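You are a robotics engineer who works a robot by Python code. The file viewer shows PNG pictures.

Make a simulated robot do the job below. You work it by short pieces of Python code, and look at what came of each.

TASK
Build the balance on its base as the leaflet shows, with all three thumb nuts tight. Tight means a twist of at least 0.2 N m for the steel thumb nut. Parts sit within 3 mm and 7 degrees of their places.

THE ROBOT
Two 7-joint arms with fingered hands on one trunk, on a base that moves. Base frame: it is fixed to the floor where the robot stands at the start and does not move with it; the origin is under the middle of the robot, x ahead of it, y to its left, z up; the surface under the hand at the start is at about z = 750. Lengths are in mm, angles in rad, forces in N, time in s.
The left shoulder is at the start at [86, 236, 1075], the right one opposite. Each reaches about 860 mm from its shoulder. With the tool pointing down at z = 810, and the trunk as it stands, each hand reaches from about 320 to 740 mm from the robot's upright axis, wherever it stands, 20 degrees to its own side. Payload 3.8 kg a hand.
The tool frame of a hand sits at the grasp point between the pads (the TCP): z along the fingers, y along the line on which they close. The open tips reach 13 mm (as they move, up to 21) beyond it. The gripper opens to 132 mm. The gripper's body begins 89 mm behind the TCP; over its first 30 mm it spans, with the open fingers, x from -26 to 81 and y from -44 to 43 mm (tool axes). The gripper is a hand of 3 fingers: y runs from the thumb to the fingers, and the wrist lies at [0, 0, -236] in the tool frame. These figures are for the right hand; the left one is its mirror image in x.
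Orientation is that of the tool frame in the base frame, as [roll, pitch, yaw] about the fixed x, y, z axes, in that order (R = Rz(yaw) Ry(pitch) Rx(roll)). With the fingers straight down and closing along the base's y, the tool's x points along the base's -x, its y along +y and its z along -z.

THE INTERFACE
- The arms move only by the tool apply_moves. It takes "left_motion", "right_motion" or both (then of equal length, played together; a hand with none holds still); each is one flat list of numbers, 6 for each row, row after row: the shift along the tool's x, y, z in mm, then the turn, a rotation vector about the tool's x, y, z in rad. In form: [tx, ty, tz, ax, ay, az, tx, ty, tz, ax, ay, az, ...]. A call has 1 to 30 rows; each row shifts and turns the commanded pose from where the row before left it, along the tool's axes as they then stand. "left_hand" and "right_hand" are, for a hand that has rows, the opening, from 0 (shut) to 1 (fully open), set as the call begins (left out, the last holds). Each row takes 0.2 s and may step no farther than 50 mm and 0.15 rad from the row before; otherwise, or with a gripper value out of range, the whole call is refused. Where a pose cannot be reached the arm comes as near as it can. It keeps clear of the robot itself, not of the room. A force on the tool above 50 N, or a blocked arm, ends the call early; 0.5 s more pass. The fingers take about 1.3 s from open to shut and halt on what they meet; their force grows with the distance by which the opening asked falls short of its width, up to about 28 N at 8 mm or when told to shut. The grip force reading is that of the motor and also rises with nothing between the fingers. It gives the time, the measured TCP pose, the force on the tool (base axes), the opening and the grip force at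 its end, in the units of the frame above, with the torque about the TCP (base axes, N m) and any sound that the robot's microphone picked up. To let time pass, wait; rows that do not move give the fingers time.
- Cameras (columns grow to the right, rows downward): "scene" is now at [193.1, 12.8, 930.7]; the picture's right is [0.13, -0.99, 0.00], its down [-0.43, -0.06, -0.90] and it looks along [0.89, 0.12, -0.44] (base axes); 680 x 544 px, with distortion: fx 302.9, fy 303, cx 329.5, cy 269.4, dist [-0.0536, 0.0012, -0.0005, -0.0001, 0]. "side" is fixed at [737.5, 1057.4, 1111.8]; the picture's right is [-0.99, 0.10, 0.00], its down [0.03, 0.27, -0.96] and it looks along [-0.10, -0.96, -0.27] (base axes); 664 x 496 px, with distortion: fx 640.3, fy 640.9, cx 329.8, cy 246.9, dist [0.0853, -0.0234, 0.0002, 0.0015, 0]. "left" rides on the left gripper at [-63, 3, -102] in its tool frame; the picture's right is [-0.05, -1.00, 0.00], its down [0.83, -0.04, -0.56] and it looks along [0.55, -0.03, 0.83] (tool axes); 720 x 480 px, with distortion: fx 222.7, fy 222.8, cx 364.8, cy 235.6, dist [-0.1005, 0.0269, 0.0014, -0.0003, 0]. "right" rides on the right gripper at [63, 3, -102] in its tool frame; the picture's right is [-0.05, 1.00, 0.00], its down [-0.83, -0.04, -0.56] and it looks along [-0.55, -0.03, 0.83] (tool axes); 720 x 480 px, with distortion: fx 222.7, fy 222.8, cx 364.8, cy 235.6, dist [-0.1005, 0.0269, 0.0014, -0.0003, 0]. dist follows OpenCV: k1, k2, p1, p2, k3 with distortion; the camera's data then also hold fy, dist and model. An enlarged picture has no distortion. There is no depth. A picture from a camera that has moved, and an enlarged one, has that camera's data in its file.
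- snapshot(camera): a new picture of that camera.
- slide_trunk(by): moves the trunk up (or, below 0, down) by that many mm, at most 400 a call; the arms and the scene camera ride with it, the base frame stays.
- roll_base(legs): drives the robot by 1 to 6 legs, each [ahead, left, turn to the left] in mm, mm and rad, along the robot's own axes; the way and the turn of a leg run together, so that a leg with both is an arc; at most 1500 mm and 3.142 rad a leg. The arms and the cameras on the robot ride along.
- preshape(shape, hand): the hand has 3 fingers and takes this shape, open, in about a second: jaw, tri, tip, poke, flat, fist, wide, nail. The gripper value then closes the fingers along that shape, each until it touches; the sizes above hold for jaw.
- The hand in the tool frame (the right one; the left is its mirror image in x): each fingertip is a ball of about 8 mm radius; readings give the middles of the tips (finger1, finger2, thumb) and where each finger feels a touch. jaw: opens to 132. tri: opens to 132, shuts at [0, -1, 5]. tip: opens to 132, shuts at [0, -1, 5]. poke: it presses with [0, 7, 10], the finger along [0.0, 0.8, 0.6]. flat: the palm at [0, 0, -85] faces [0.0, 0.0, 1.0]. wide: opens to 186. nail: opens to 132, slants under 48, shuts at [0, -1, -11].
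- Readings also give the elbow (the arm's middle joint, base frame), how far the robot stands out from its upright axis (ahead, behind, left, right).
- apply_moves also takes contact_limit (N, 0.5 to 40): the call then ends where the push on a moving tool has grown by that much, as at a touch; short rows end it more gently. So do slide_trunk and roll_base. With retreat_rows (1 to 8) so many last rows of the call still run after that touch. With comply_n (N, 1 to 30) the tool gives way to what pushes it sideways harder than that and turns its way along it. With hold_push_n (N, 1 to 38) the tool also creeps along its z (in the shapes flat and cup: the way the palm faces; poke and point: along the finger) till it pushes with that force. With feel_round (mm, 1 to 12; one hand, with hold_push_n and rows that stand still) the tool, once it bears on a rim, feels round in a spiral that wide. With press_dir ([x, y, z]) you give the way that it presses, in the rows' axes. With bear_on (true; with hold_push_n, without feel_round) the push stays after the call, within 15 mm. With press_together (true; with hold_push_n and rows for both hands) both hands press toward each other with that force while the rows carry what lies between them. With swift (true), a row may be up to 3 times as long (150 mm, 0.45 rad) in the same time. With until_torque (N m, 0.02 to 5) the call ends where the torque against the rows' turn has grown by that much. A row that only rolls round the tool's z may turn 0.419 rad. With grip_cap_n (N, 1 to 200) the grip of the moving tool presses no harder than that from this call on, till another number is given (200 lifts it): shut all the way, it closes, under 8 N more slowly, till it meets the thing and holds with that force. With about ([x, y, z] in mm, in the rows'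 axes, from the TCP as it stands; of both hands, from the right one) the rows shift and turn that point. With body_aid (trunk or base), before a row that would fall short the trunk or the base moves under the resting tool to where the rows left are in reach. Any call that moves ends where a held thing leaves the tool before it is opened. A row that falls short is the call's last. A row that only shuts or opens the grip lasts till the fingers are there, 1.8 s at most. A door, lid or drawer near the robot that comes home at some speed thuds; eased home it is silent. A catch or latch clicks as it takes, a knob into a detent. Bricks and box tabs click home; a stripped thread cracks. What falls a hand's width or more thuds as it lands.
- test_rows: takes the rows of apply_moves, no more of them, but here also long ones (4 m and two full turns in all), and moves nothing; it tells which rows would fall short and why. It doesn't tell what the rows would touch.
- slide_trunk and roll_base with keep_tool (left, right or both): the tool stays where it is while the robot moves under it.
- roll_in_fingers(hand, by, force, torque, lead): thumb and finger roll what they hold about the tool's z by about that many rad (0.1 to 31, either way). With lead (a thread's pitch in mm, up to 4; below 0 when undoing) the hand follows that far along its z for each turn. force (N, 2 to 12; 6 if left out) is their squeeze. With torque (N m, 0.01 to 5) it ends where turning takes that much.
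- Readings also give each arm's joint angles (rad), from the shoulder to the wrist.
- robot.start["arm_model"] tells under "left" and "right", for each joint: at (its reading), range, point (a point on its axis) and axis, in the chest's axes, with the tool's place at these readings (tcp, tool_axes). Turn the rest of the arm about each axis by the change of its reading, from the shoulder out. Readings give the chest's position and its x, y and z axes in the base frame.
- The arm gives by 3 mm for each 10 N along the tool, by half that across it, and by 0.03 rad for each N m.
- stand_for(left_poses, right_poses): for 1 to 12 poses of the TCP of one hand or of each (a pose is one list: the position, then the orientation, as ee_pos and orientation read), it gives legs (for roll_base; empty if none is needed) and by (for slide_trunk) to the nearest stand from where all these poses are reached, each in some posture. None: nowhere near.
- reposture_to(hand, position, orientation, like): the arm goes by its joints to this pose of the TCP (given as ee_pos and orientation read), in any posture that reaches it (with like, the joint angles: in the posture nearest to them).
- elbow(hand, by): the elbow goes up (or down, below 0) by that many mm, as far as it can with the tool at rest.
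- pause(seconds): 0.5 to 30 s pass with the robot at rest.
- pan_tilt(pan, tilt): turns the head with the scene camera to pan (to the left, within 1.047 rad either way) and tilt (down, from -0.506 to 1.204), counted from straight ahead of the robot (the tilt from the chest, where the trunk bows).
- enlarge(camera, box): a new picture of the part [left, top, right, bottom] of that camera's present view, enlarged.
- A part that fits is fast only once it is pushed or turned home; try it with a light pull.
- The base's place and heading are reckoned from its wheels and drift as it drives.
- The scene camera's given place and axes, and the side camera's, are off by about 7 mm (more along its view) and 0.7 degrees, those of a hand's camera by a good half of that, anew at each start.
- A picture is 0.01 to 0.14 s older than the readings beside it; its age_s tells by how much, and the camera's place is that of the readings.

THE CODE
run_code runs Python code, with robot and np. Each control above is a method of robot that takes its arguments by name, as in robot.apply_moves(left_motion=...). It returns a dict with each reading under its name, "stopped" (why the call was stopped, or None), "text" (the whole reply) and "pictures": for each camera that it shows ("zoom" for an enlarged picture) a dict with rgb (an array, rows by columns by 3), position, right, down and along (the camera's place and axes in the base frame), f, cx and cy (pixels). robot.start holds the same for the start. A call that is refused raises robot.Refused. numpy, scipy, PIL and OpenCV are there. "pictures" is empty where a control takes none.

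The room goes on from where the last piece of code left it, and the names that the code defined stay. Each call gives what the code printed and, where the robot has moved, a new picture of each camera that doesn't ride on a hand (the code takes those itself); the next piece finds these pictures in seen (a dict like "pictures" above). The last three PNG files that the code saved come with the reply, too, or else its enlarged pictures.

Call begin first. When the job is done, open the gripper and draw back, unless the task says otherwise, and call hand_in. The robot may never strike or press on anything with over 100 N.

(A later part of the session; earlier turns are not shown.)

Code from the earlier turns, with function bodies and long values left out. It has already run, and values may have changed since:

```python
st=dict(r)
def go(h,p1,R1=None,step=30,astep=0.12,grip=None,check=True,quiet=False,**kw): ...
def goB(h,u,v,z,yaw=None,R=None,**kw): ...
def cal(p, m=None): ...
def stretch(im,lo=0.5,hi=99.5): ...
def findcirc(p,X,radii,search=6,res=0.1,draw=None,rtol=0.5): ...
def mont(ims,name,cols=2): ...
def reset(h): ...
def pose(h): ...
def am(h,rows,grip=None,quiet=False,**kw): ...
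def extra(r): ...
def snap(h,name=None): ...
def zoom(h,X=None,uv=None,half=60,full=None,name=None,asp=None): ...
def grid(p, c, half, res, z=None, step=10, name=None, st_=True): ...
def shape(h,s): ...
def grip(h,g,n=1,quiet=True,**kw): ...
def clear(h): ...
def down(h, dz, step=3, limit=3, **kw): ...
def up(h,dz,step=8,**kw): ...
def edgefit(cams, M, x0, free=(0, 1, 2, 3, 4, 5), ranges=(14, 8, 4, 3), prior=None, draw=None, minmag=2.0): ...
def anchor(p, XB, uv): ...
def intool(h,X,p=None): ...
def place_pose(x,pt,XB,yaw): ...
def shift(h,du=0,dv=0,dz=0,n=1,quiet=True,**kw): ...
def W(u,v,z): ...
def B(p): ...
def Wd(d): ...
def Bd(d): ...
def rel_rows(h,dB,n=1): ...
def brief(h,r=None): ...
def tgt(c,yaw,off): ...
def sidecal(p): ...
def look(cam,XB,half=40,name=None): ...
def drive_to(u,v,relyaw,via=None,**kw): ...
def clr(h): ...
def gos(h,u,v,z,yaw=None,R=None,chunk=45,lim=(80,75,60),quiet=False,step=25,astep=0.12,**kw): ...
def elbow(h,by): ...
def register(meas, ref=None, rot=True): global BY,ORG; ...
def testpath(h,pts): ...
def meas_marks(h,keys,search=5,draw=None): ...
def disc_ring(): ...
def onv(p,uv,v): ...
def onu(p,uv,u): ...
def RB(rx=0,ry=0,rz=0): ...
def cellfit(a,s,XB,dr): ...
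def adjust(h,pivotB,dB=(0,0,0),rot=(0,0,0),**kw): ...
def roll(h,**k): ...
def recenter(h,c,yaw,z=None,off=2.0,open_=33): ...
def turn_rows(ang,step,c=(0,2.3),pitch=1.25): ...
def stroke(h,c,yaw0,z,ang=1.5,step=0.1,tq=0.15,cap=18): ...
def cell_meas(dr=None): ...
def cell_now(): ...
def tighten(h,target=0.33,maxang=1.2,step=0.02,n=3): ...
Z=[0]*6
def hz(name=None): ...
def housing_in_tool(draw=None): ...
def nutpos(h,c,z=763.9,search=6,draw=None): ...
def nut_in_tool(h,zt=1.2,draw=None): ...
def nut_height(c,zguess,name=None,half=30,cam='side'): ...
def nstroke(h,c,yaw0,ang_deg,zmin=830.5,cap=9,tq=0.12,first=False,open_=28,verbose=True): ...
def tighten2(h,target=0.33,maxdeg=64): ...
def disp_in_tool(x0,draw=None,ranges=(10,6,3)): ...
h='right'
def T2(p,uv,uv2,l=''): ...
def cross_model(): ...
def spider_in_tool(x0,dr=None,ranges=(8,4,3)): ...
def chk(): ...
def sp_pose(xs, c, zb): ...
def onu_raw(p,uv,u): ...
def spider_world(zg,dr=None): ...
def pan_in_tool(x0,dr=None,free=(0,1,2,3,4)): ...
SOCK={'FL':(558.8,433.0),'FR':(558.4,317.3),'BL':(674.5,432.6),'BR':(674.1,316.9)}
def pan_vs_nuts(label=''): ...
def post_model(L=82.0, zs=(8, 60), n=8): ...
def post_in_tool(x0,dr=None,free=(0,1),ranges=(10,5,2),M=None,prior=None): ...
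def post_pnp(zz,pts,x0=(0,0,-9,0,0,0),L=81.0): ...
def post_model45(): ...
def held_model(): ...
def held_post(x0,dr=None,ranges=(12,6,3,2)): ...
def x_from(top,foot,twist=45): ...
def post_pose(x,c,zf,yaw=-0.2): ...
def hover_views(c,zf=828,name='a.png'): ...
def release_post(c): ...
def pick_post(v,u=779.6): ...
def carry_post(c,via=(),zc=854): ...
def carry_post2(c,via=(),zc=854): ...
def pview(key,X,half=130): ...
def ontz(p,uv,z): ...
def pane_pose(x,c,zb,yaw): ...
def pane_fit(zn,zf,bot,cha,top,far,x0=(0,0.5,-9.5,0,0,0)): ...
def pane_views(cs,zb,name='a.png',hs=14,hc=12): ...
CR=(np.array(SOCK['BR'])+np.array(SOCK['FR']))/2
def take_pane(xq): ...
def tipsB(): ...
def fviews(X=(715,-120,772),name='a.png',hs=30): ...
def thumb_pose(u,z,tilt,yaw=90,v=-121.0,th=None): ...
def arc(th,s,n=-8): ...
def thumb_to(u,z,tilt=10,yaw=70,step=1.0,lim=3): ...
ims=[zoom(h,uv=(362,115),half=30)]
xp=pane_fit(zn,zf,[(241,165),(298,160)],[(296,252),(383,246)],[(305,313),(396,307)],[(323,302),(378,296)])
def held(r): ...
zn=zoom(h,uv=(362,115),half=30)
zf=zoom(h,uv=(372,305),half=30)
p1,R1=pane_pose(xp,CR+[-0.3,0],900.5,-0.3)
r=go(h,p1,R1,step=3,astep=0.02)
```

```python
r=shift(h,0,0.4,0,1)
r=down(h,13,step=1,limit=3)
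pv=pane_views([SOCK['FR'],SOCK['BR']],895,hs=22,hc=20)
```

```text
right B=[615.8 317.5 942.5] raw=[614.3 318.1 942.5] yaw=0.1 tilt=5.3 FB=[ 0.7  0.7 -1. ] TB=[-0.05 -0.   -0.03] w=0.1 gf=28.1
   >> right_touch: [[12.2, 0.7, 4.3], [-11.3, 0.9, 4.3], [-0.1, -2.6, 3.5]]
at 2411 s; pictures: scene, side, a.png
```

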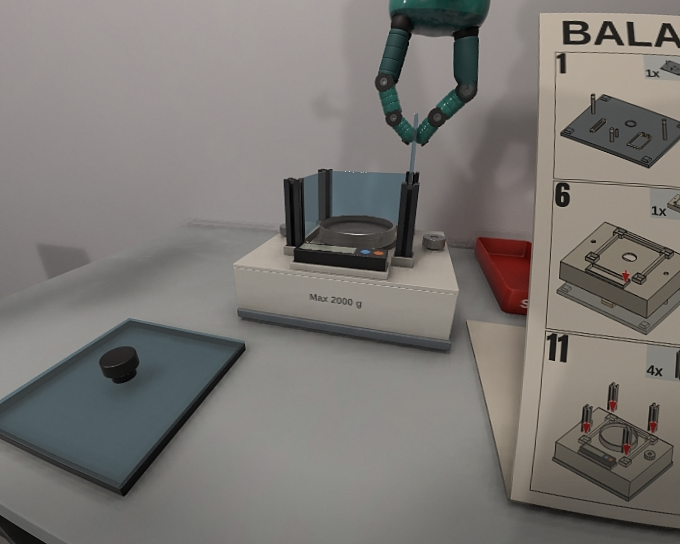

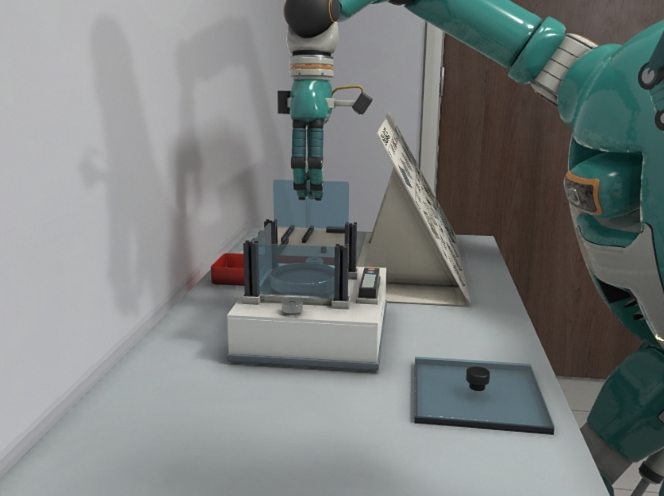

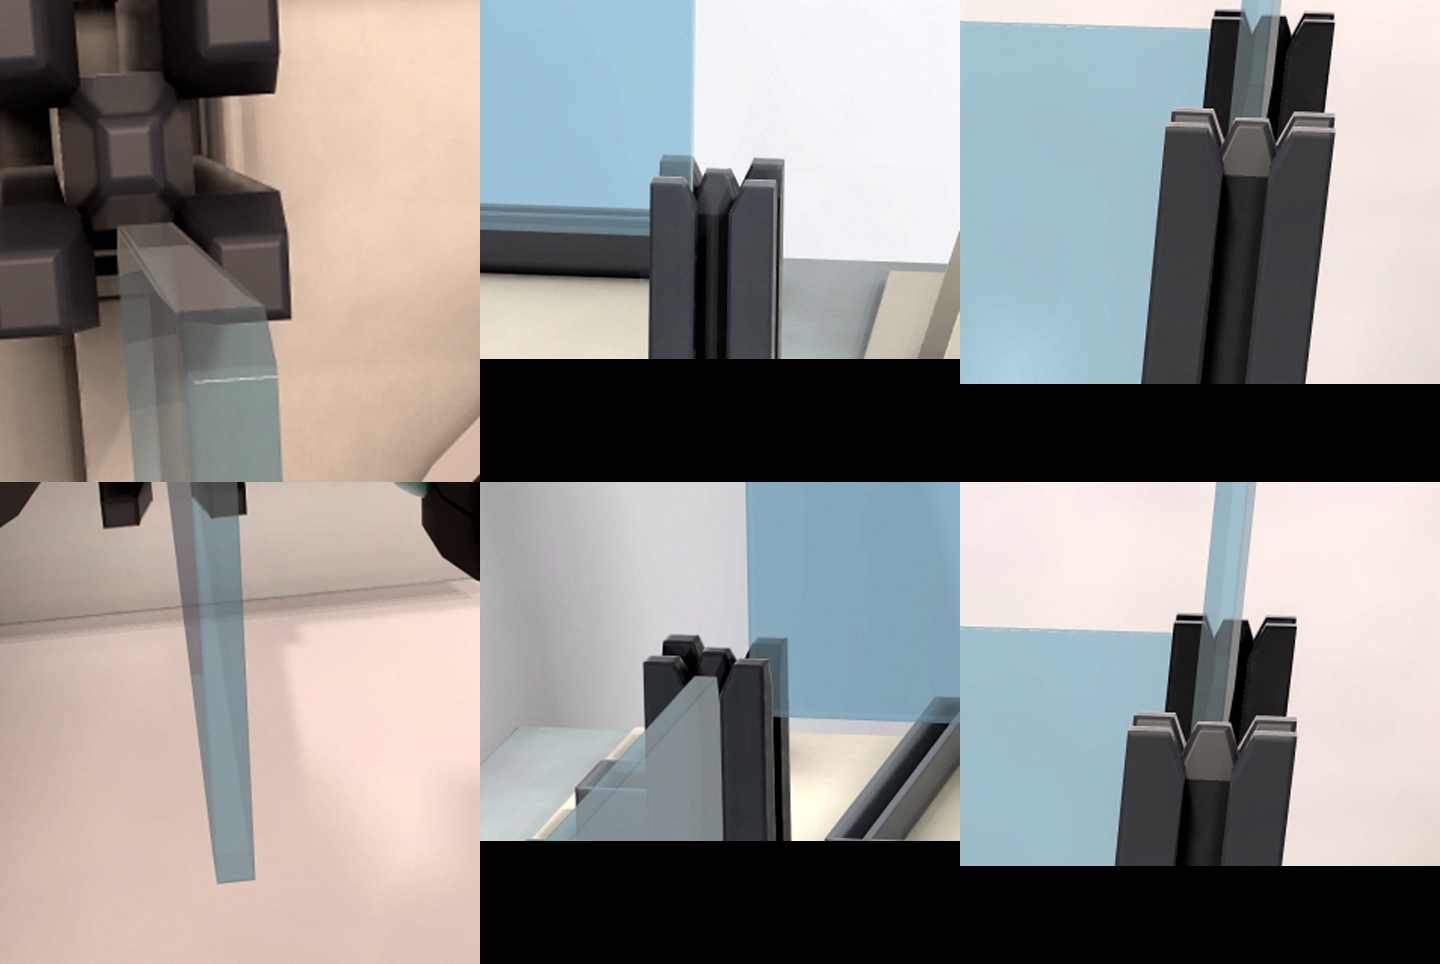

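```python
r=shift(h,0.3,-0.7,0,1)
r=down(h,28,step=2,limit=3); print(clear(h))
if not r['stopped']: r=down(h,26,step=2,limit=3); print(clear(h))
if not r['stopped']: r=down(h,12,step=1,limit=3)
s=look('side',(616,317,860),55); s2=look('scene',(616,317,860),60)
mont([stretch(s['rgb']),s2['rgb']],'a.png')
```

```text
right B=[616.1 316.8 914.3] raw=[615.6 316.7 912.1] yaw=0.1 tilt=5.3 FB=[ 0.  -0.5  0.6] TB=[-0.01  0.01 -0.01] w=0.1 gf=27.8
   >> right_touch: [[11.7, 1.2, 3.9], [-10.7, 1.7, 4.6], [-0.1, -2.9, 3.5]]
leaflet top to axes: upper arm 206 forearm 161 hand 111; elbow [ 510.   32. 1241.]
right B=[616.  316.8 888.2] raw=[615.2 317.5 887.2] yaw=0.1 tilt=5.3 FB=[-0.3 -0.2 -0.8] TB=[-0.    0.01  0.05] w=0.1 gf=28.0
   >> right_touch: [[11.8, 1.2, 4.7], [-10.9, 1.0, 4.3], [0.4, -2.0, 4.1]]
leaflet top to axes: upper arm 196 forearm 141 hand 110; elbow [ 516.   35. 1230.]
right B=[615.3 317.8 881.1] raw=[615.3 317.8 881.1] yaw=-0.0 tilt=5.3 FB=[-0.4 -0.1 -0.1] TB=[0.02 0.   0.01] w=0.1 gf=27.9 STOP
   >> right_touch: [[11.9, 0.9, 4.4], [-11.3, 0.4, 3.5], [0.2, -2.6, 4.3]] | stopped in row 9 (right hand): the force on the tool changed by as much as was asked; the commanded pose now lies on the row's line, as far along as the tool got
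at 2419 s; pictures: scene, side, a.png
```

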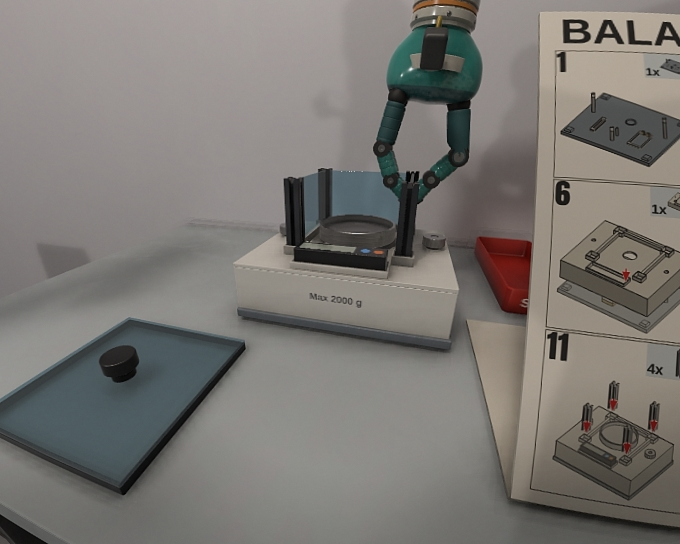

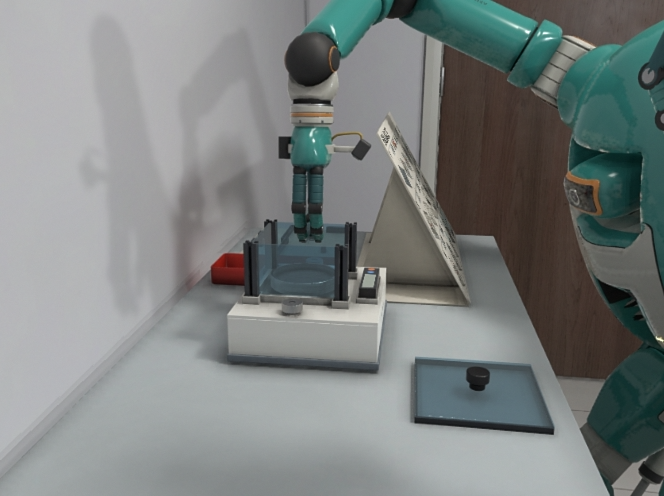

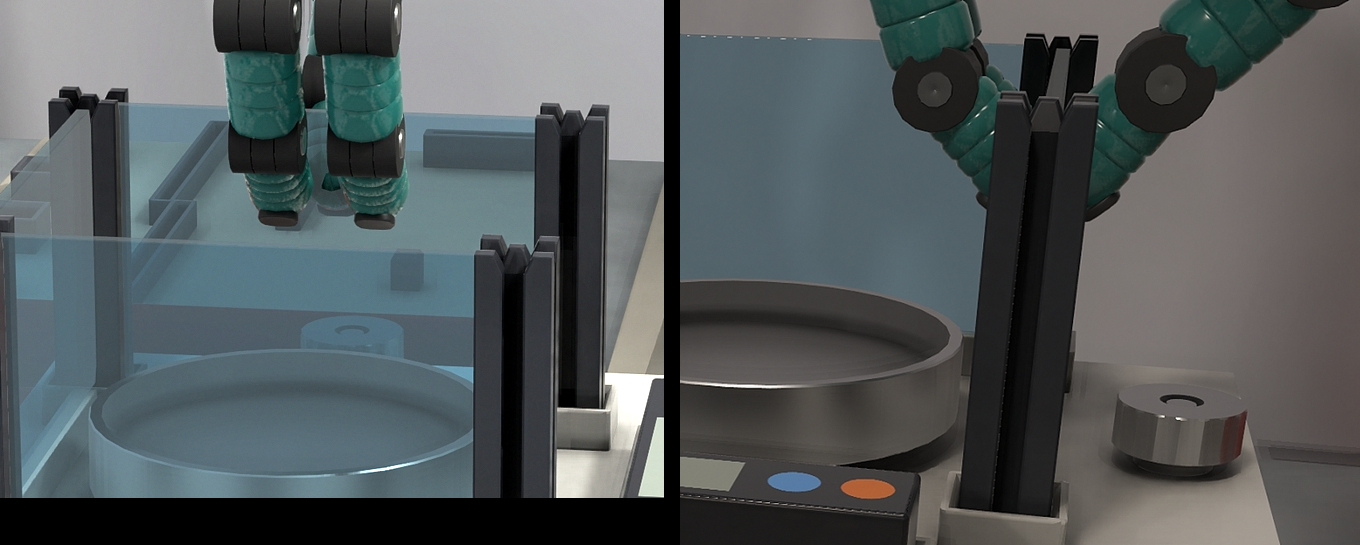

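```python
sa=look('side',(616,317,893),45)
r=am(h,[Z]*8,hold_push_n=8,quiet=True); brief(h,r); extra(r)
sb=look('side',(616,317,893),45)
r=grip(h,20/132,n=4); extra(r); reset(h)
r=up(h,50,step=5)
gos(h,650,375,945,0)
z=zoom(h,X=W(616,375,860),half=190)
mont([stretch(sa['rgb']),stretch(sb['rgb']),stretch(z['rgb'])],'a.png')
```

```text
right B=[614.3 317.1 880.6] raw=[614.3 317.1 880.6] yaw=0.0 tilt=5.4 FB=[ 0.7 -0.4  7.8] TB=[-0.02  0.01 -0.01] w=0.1 gf=27.9
   >> left_mean force: [-0.16, 0.11, -0.02] | right_mean force: [-0.17, -0.17, 6.96] | right_touch: [[11.8, 1.5, 3.6], [-11.3, 1.1, 3.7], [-0.1, -2.9, 4.7]]
   >> left_mean force: [0.17, -0.16, -0.08] | right_mean force: [0.04, -0.03, 0.54]
  (pose filter reset: off by 4.8 mm 0.001 rad)
right B=[615.2 316.  926.1] raw=[615.2 316.  926.1] yaw=0.0 tilt=5.2 FB=[-0.2  0.4  0.7] TB=[-0.01 -0.02  0.04] w=20.0 gf=0.1
right B=[649.8 375.6 945.3] raw=[649.4 376.9 945.9] yaw=0.1 tilt=0.3 FB=[-0.3  0.8 -0.3] TB=[-0.01 -0.02  0.01] w=20.0 gf=0.0
   min clearance [199. 190. 150.] now [199. 196. 185.] elbow [ 510.  119. 1231.]
at 2427 s; pictures: scene, side, a.png
```

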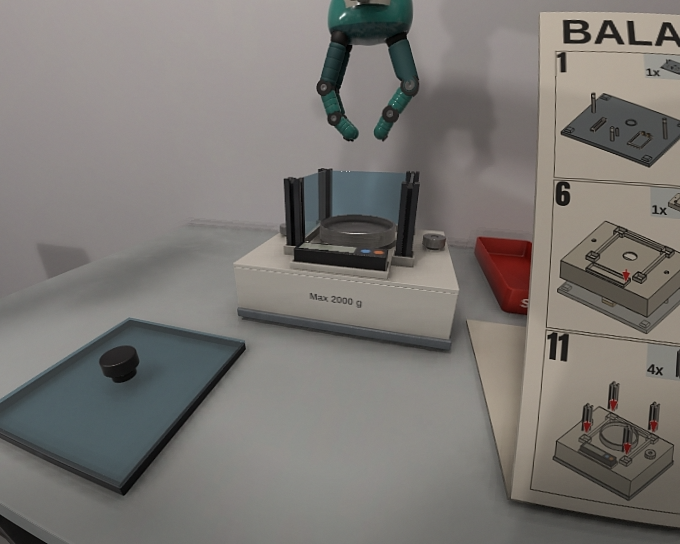

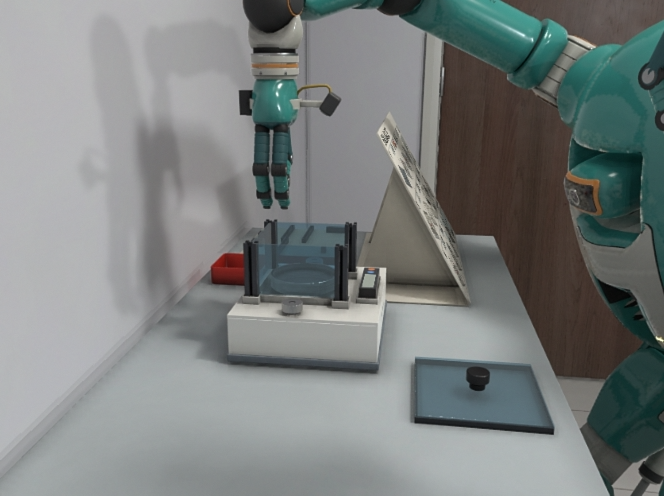

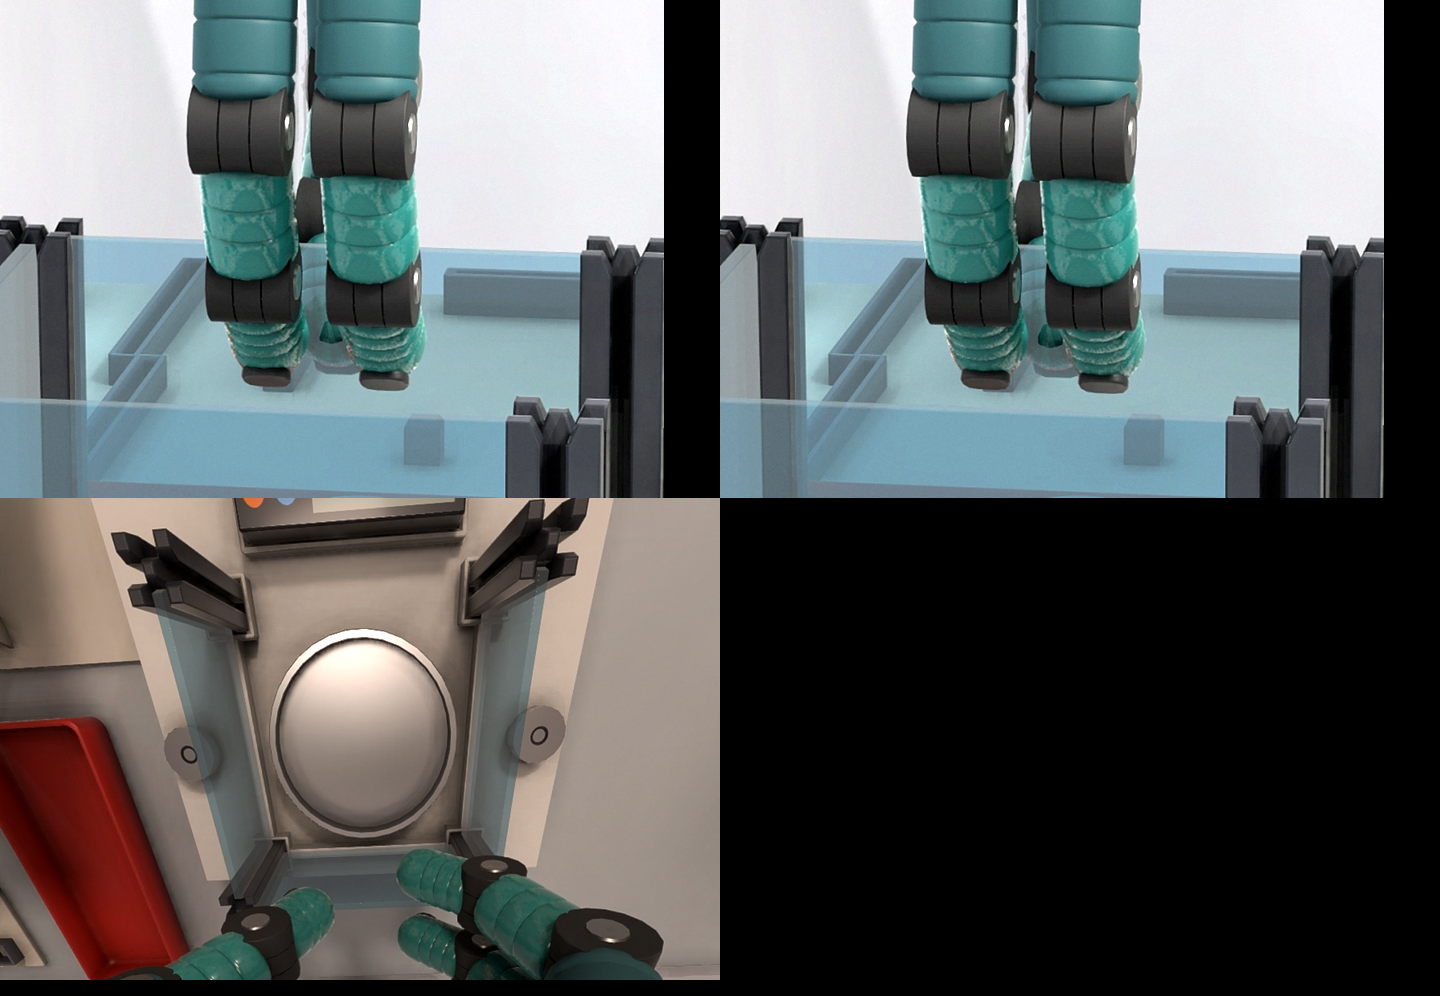

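```python
gos(h,665,330,1000,0,quiet=True)
gos(h,660,200,1085,10,quiet=True)
gos(h,490,170,1090,15)
s=look('side',(393.5,520.5,768),22); s1=look('side',(393.5,520.5,760),85); s2=look('scene',(393.5,520.5,768),35); s3=look('scene',(393.5,520.5,760),130)
mont([stretch(s['rgb']),stretch(s1['rgb']),stretch(s2['rgb']),stretch(s3['rgb'])],'a.png')
```

```text
right B=[ 490.1  170.  1089.9] raw=[ 491.6  169.4 1088.7] yaw=15.0 tilt=0.1 FB=[ 0.1 -0.3  0. ] TB=[ 0.01  0.02 -0.01] w=20.0 gf=0.1
   min clearance [248. 262.  73.] now [250. 262.  81.] elbow [ 437. -117. 1264.]
at 2436 s; pictures: scene, side, a.png
```

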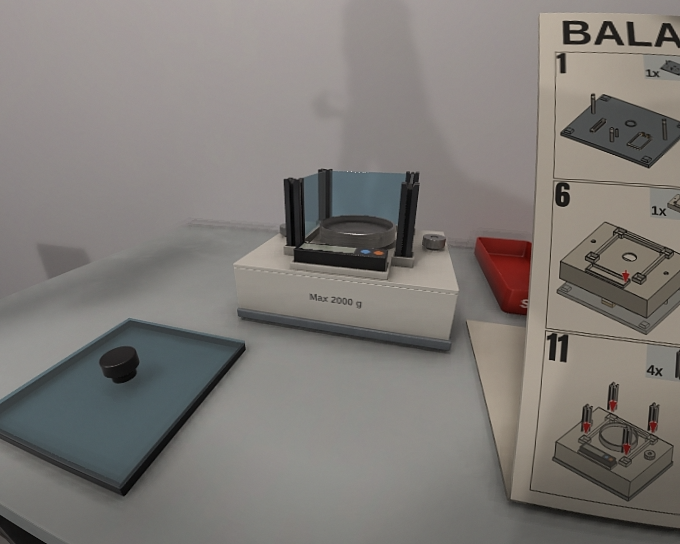

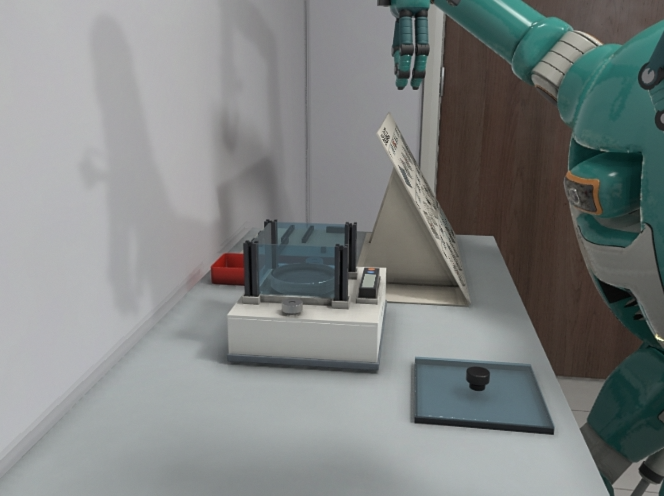

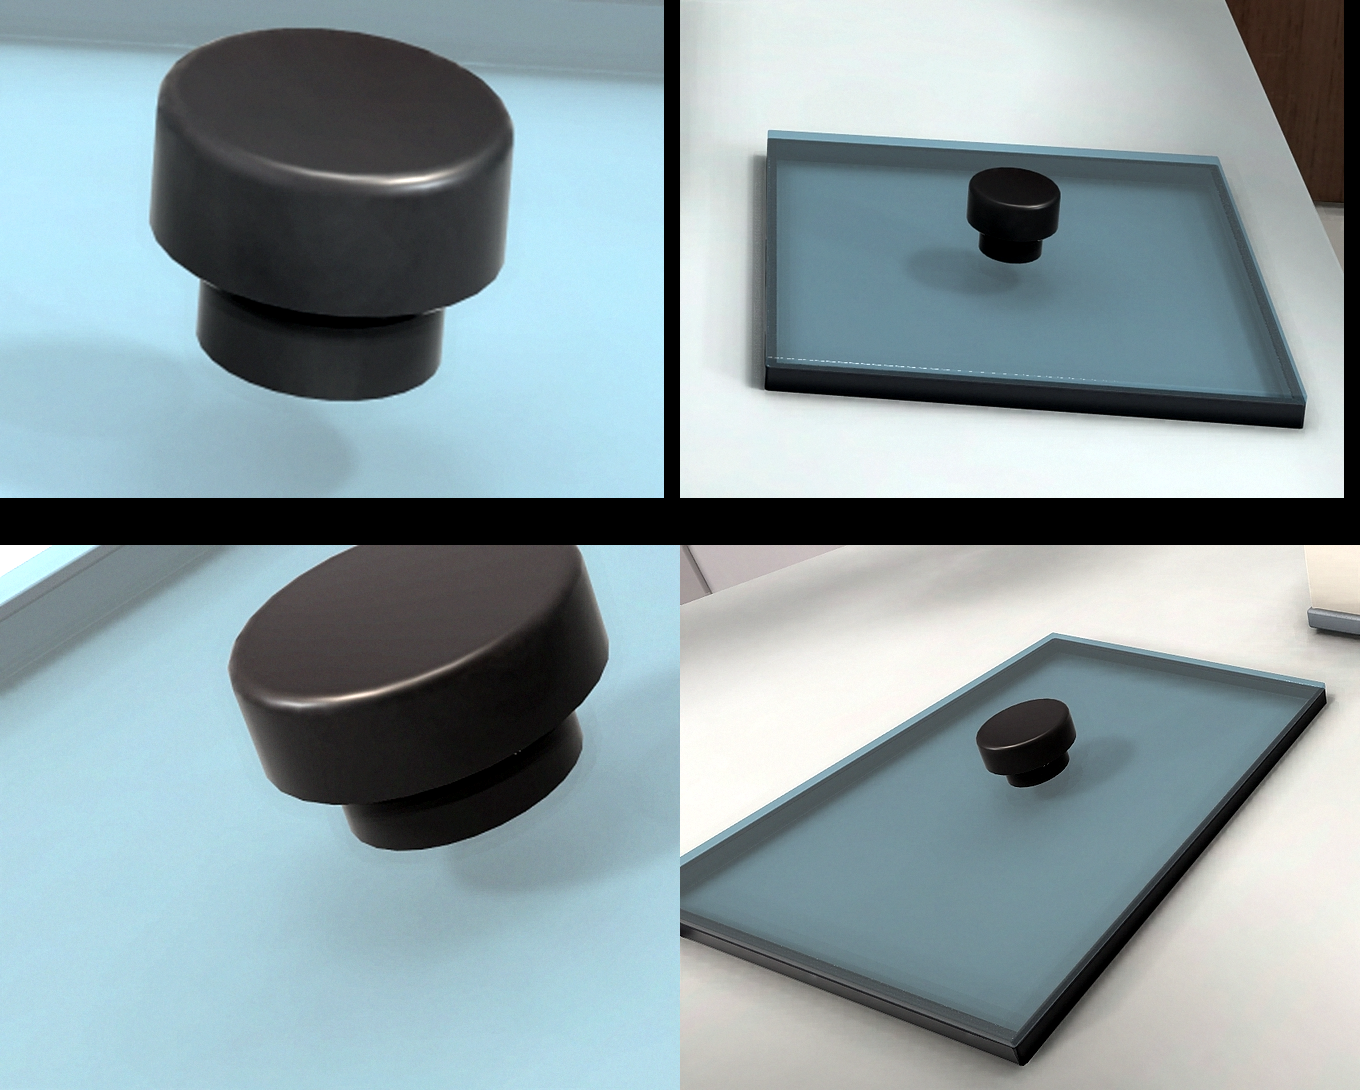

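```python
h='left'
reset(h); brief(h)
r=shape(h,'tip'); r=grip(h,42/132,n=5,grip_cap_n=200)
testpath(h,[(393.5,520.5,900,0),(393.5,520.5,778,0),(393.5,520.5,950,0),(616.45,375,950,0),(616.45,375,905,0)])
goB(h,380,560,960,10)
goB(h,393.5,518.2,850,0)
f=snap(h); zk=zoom(h,X=W(393.5,520.5,781),half=60)
dr=[]; Xk,rs,s_=findcirc(cal(zk),W(393.5,520.5,780),[12.5],search=6,draw=dr,rtol=0.8); print(B(Xk),rs)
g=grid(f,(393.5,520.5,761),85,0.25)
mont([stretch(f['rgb']),stretch(zk['rgb']),g,dr[0]],'a.png')
```

```text
left B=[ 275.1  719.1 1060.4] raw=[ 275.1  719.1 1060.4] yaw=30.4 tilt=0.2 FB=[ 0.2 -0.3  0.1] TB=[-0.03  0.   -0.05] w=26.3 gf=0.0
every row is in reach
left B=[382.1 559.9 959.7] raw=[384.1 559.9 959.3] yaw=10.0 tilt=0.4 FB=[-0.8  0.  -0.4] TB=[ 0.01 -0.01 -0.03] w=43.0 gf=0.2
left B=[393.2 518.3 849.9] raw=[392.5 518.4 849.7] yaw=-0.0 tilt=0.5 FB=[-0.2  0.1  0.6] TB=[ 0.01 -0.03  0.  ] w=43.0 gf=0.1
[394.457 520.207 780.   ] [12.173]
at 2443 s; pictures: scene, side, a.png
```

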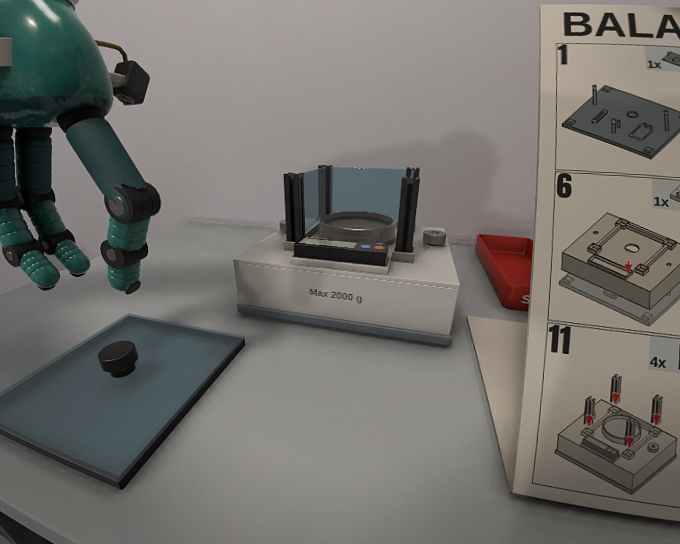

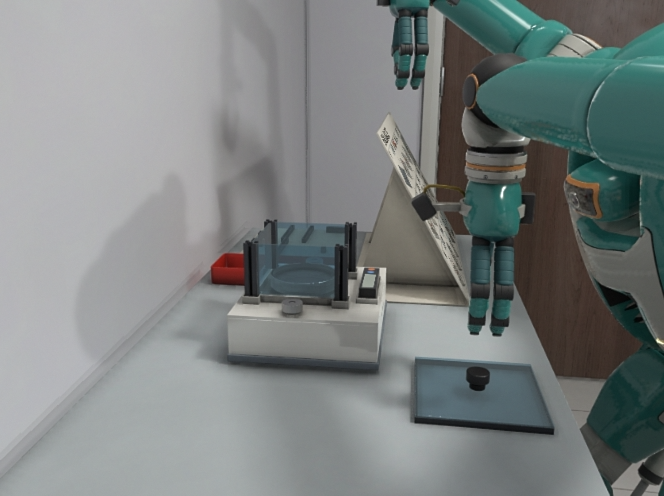

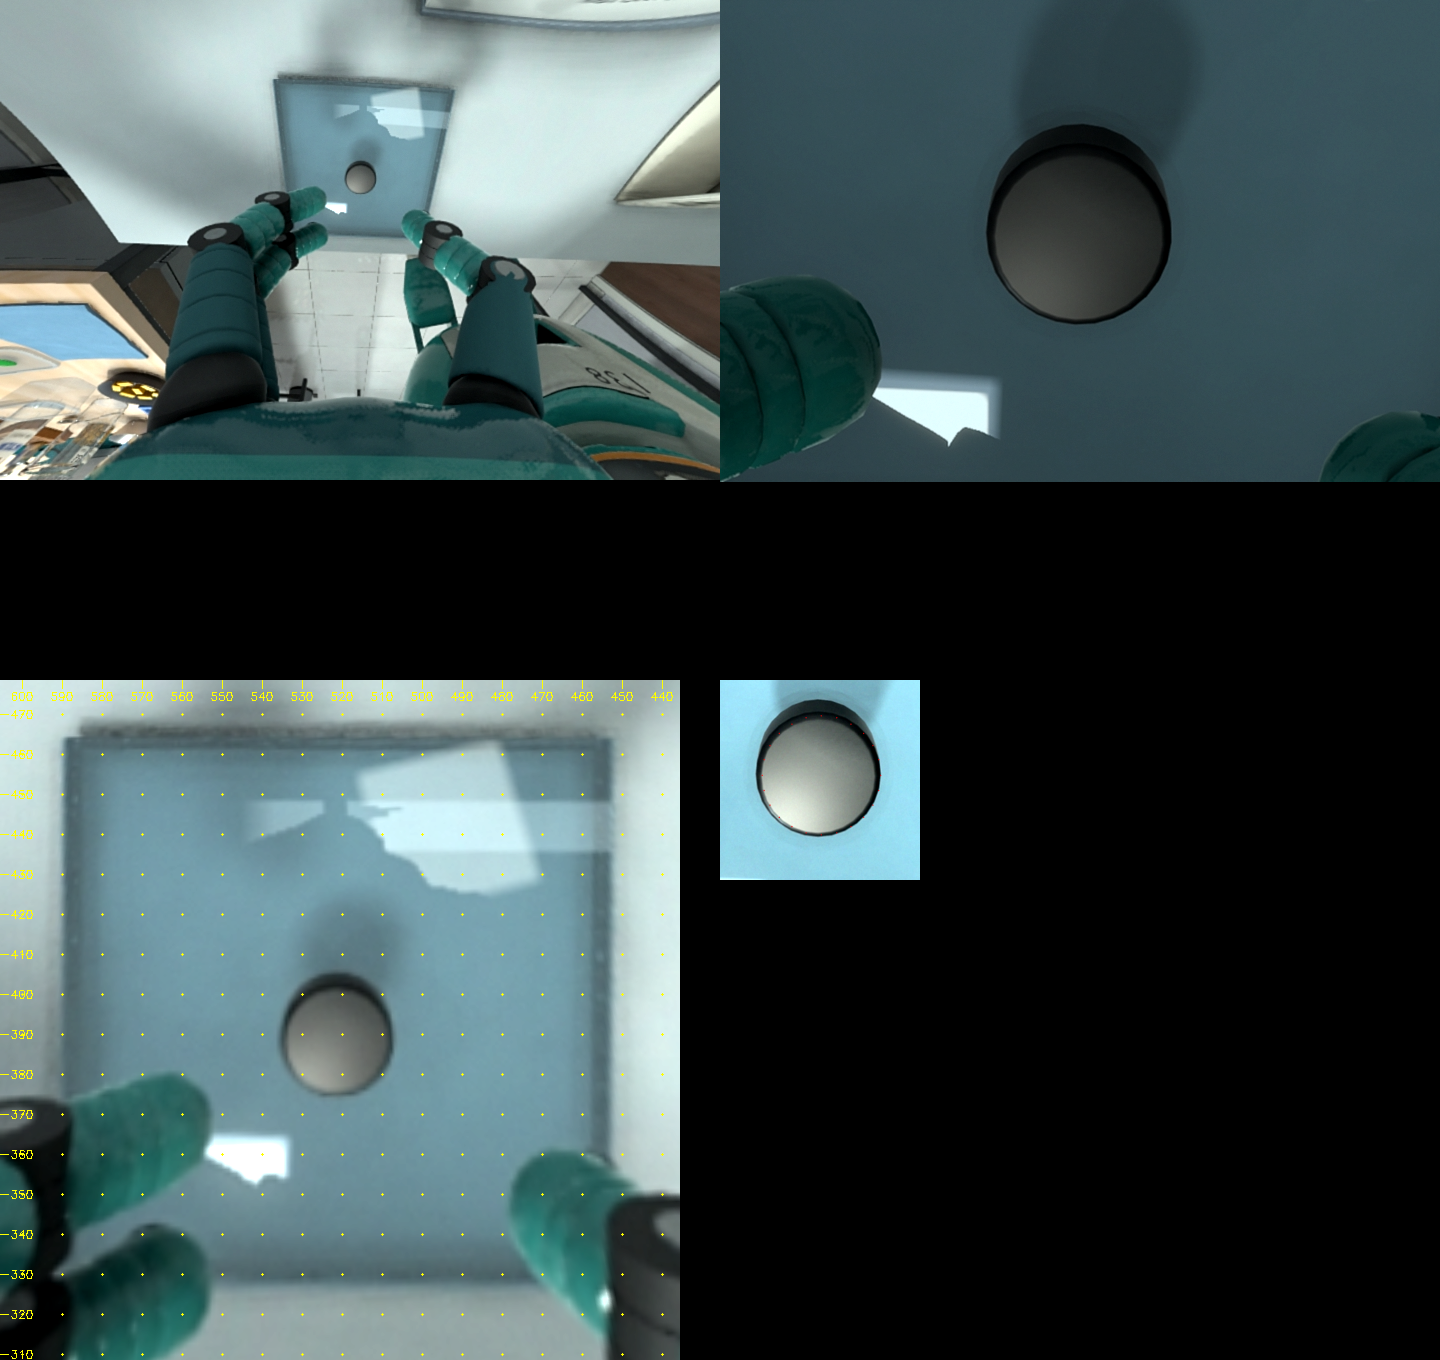

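```python
goB(h,394.5,518.2,800,0,step=10)
zk2=zoom(h,X=W(394.5,520.5,781),half=60)
dr=[]
for zt in (778,781):
    Xa,rs,s_=findcirc(cal(zk),W(394.5,520.3,zt),[12.0],search=3,draw=dr,rtol=0.6); Xb,rs2,s_=findcirc(cal(zk2),W(394.5,520.3,zt),[12.0],search=3,draw=dr,rtol=0.6); print(zt,B(Xa),rs,B(Xb),rs2)
f=snap(h); g=grid(f,(395,520.5,759),85,0.25)
s=look('side',(394.5,520.5,778),40)
mont([stretch(zk2['rgb']),s['rgb'],g,np.hstack(dr[:3])],'a.png'); print(st['left_fingertips'])
```

```text
left B=[394.6 517.9 800. ] raw=[394.8 517.2 799.9] yaw=0.0 tilt=0.4 FB=[-0.4  0.4 -0.2] TB=[-0.01 -0.01  0.  ] w=43.0 gf=0.1
778 [393.173 520.553 778.   ] [12.147] [391.981 521.714 778.   ] [12.143]
781 [394.192 520.586 781.   ] [11.946] [393.513 521.704 781.   ] [11.854]
[[-12.3, 28.6, 4.8], [12.0, 29.3, 4.6], [-0.4, -30.3, 3.8]]
at 2444 s; pictures: scene, side, a.png
```

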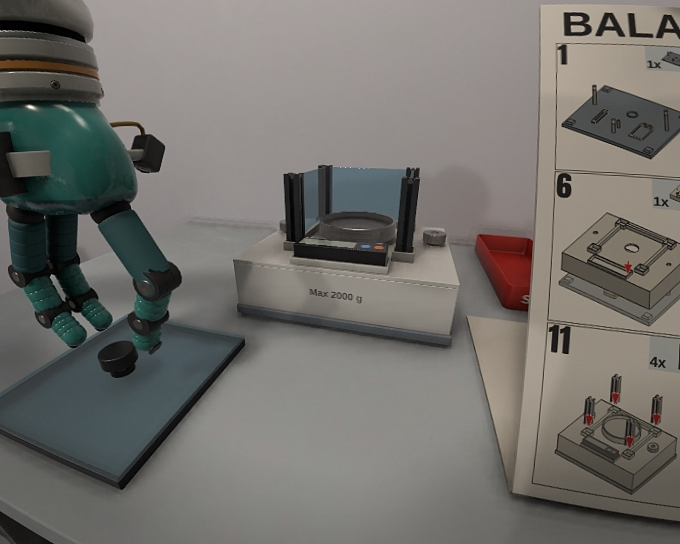

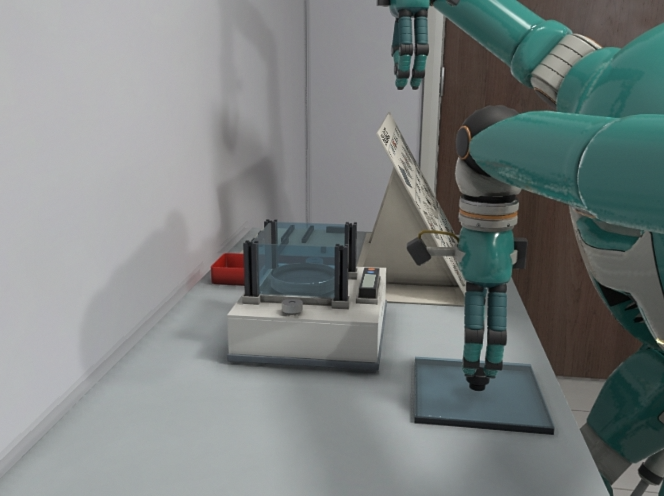

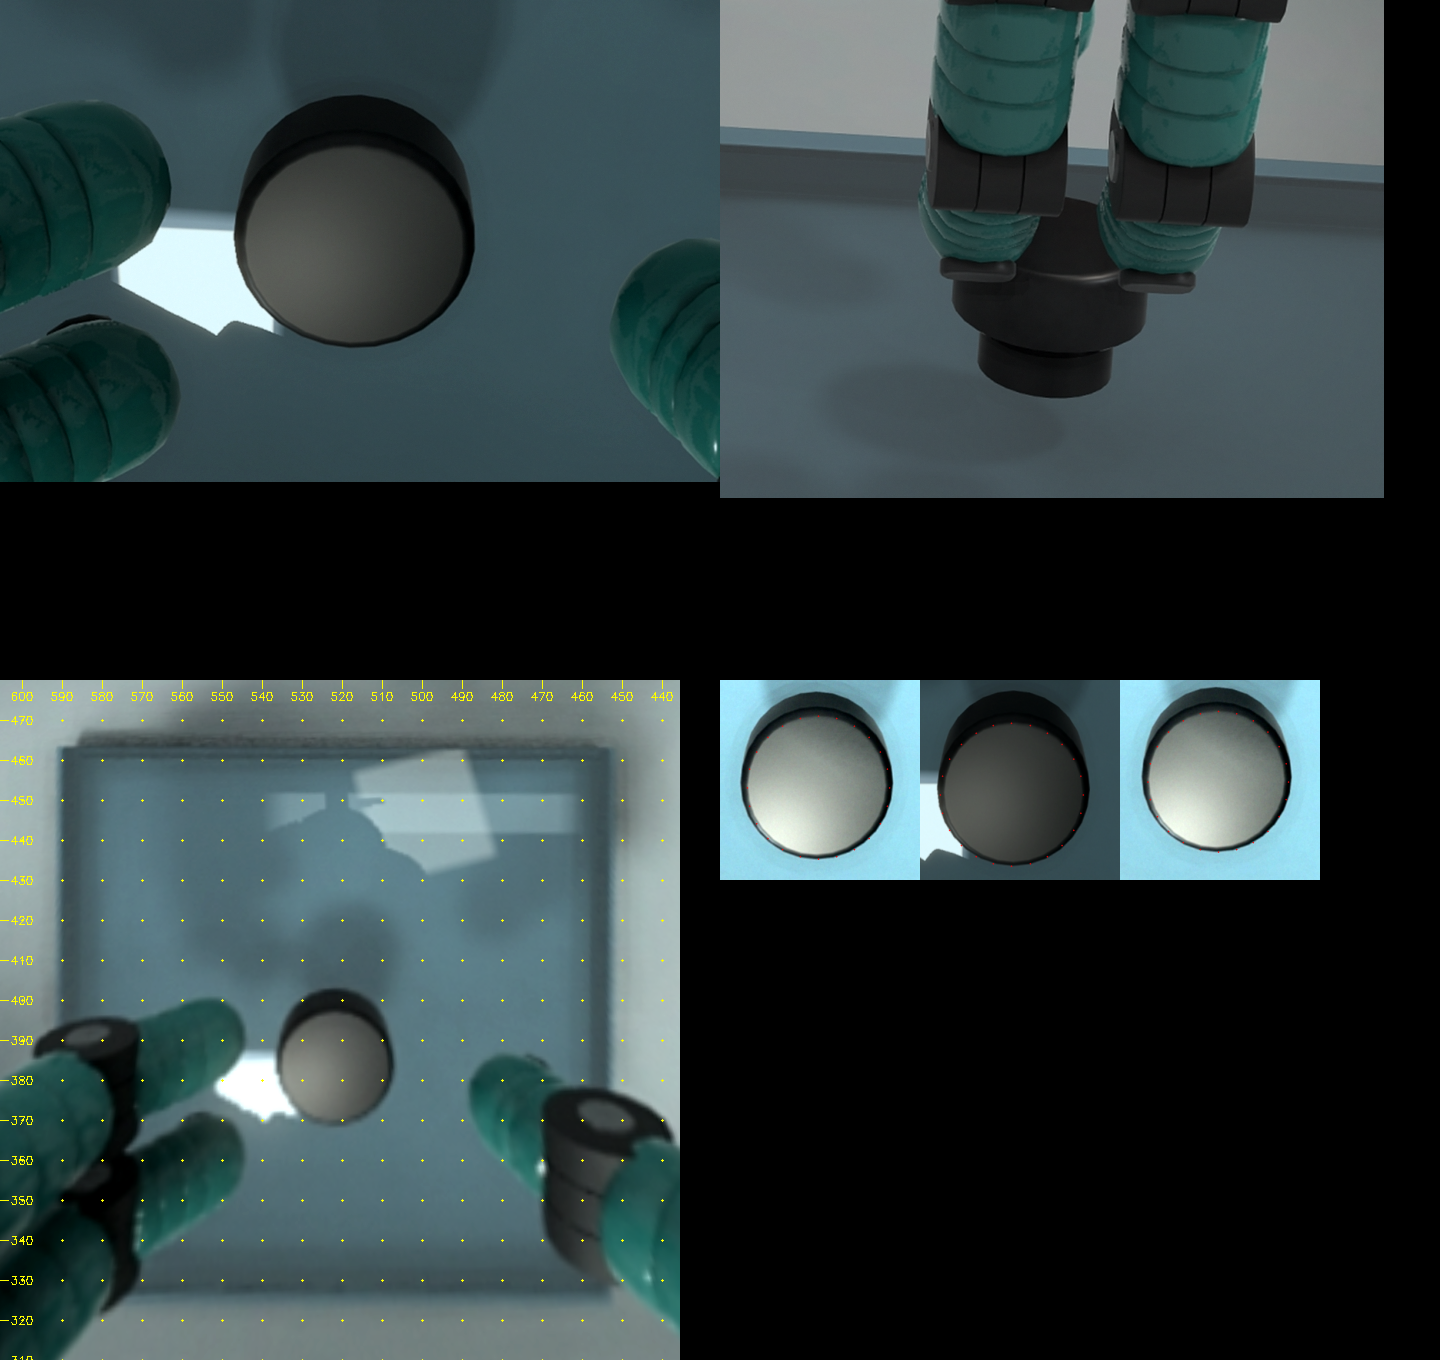

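```python
r=shift(h,-0.5,1.2,0,1)
r=down(h,18,step=3,limit=3)
if not r['stopped']: r=down(h,10,step=0.8,limit=2.5)
zc=B(pose(h)[0])[2]; print('contact at',zc)
r=up(h,3.2,step=1.6)
def knob_in_tool(zt,draw=None):
    t=zoom(h,X=pose(h)[0]+pose(h)[1]@np.array([0,2.3,zt]),half=60)
    X=t['tcp'][0]+t['tcp'][1]@np.array([0,2.3,zt])
    Xn,rs,s=findcirc(cal(t),X,[11.9],search=3,draw=draw,rtol=0.5); o=intool(h,Xn,t); print('knob in tool',o.round(2),np.round(rs,2)); return o,t
dr=[]; o,t=knob_in_tool(-3.0,dr)
s=look('side',(394.5,520.5,775),32); s2=look('scene',(394.5,520.5,775),55)
mont([stretch(t['rgb']),stretch(s['rgb']),stretch(s2['rgb']),dr[0]],'a.png')
```

```text
left B=[394.2 519.1 781.8] raw=[394.8 519.6 781.7] yaw=0.0 tilt=0.4 FB=[0.7 0.7 0. ] TB=[-0.01 -0.02 -0.02] w=43.0 gf=0.1
left B=[393.  519.1 774.6] raw=[393.  519.1 774.6] yaw=0.0 tilt=0.3 FB=[-0.3 -0.7  0.6] TB=[ 0.02  0.   -0.02] w=43.4 gf=0.0 STOP
   >> left_touch: [-, [13.2, 29.5, 14.2], -] | stopped in row 13 (left hand): the force on the tool changed by as much as was asked; the commanded pose now lies on the row's line, as far along as the tool got
contact at 774.6000000000003
left B=[393.8 519.5 777.2] raw=[394.5 520.  776.6] yaw=0.0 tilt=0.3 FB=[ 0.2 -0.4  0.2] TB=[0.   0.   0.01] w=43.4 gf=0.1
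knob in tool [ 0.45  1.54 -3.  ] [11.89]
at 2450 s; pictures: scene, side, a.png
```

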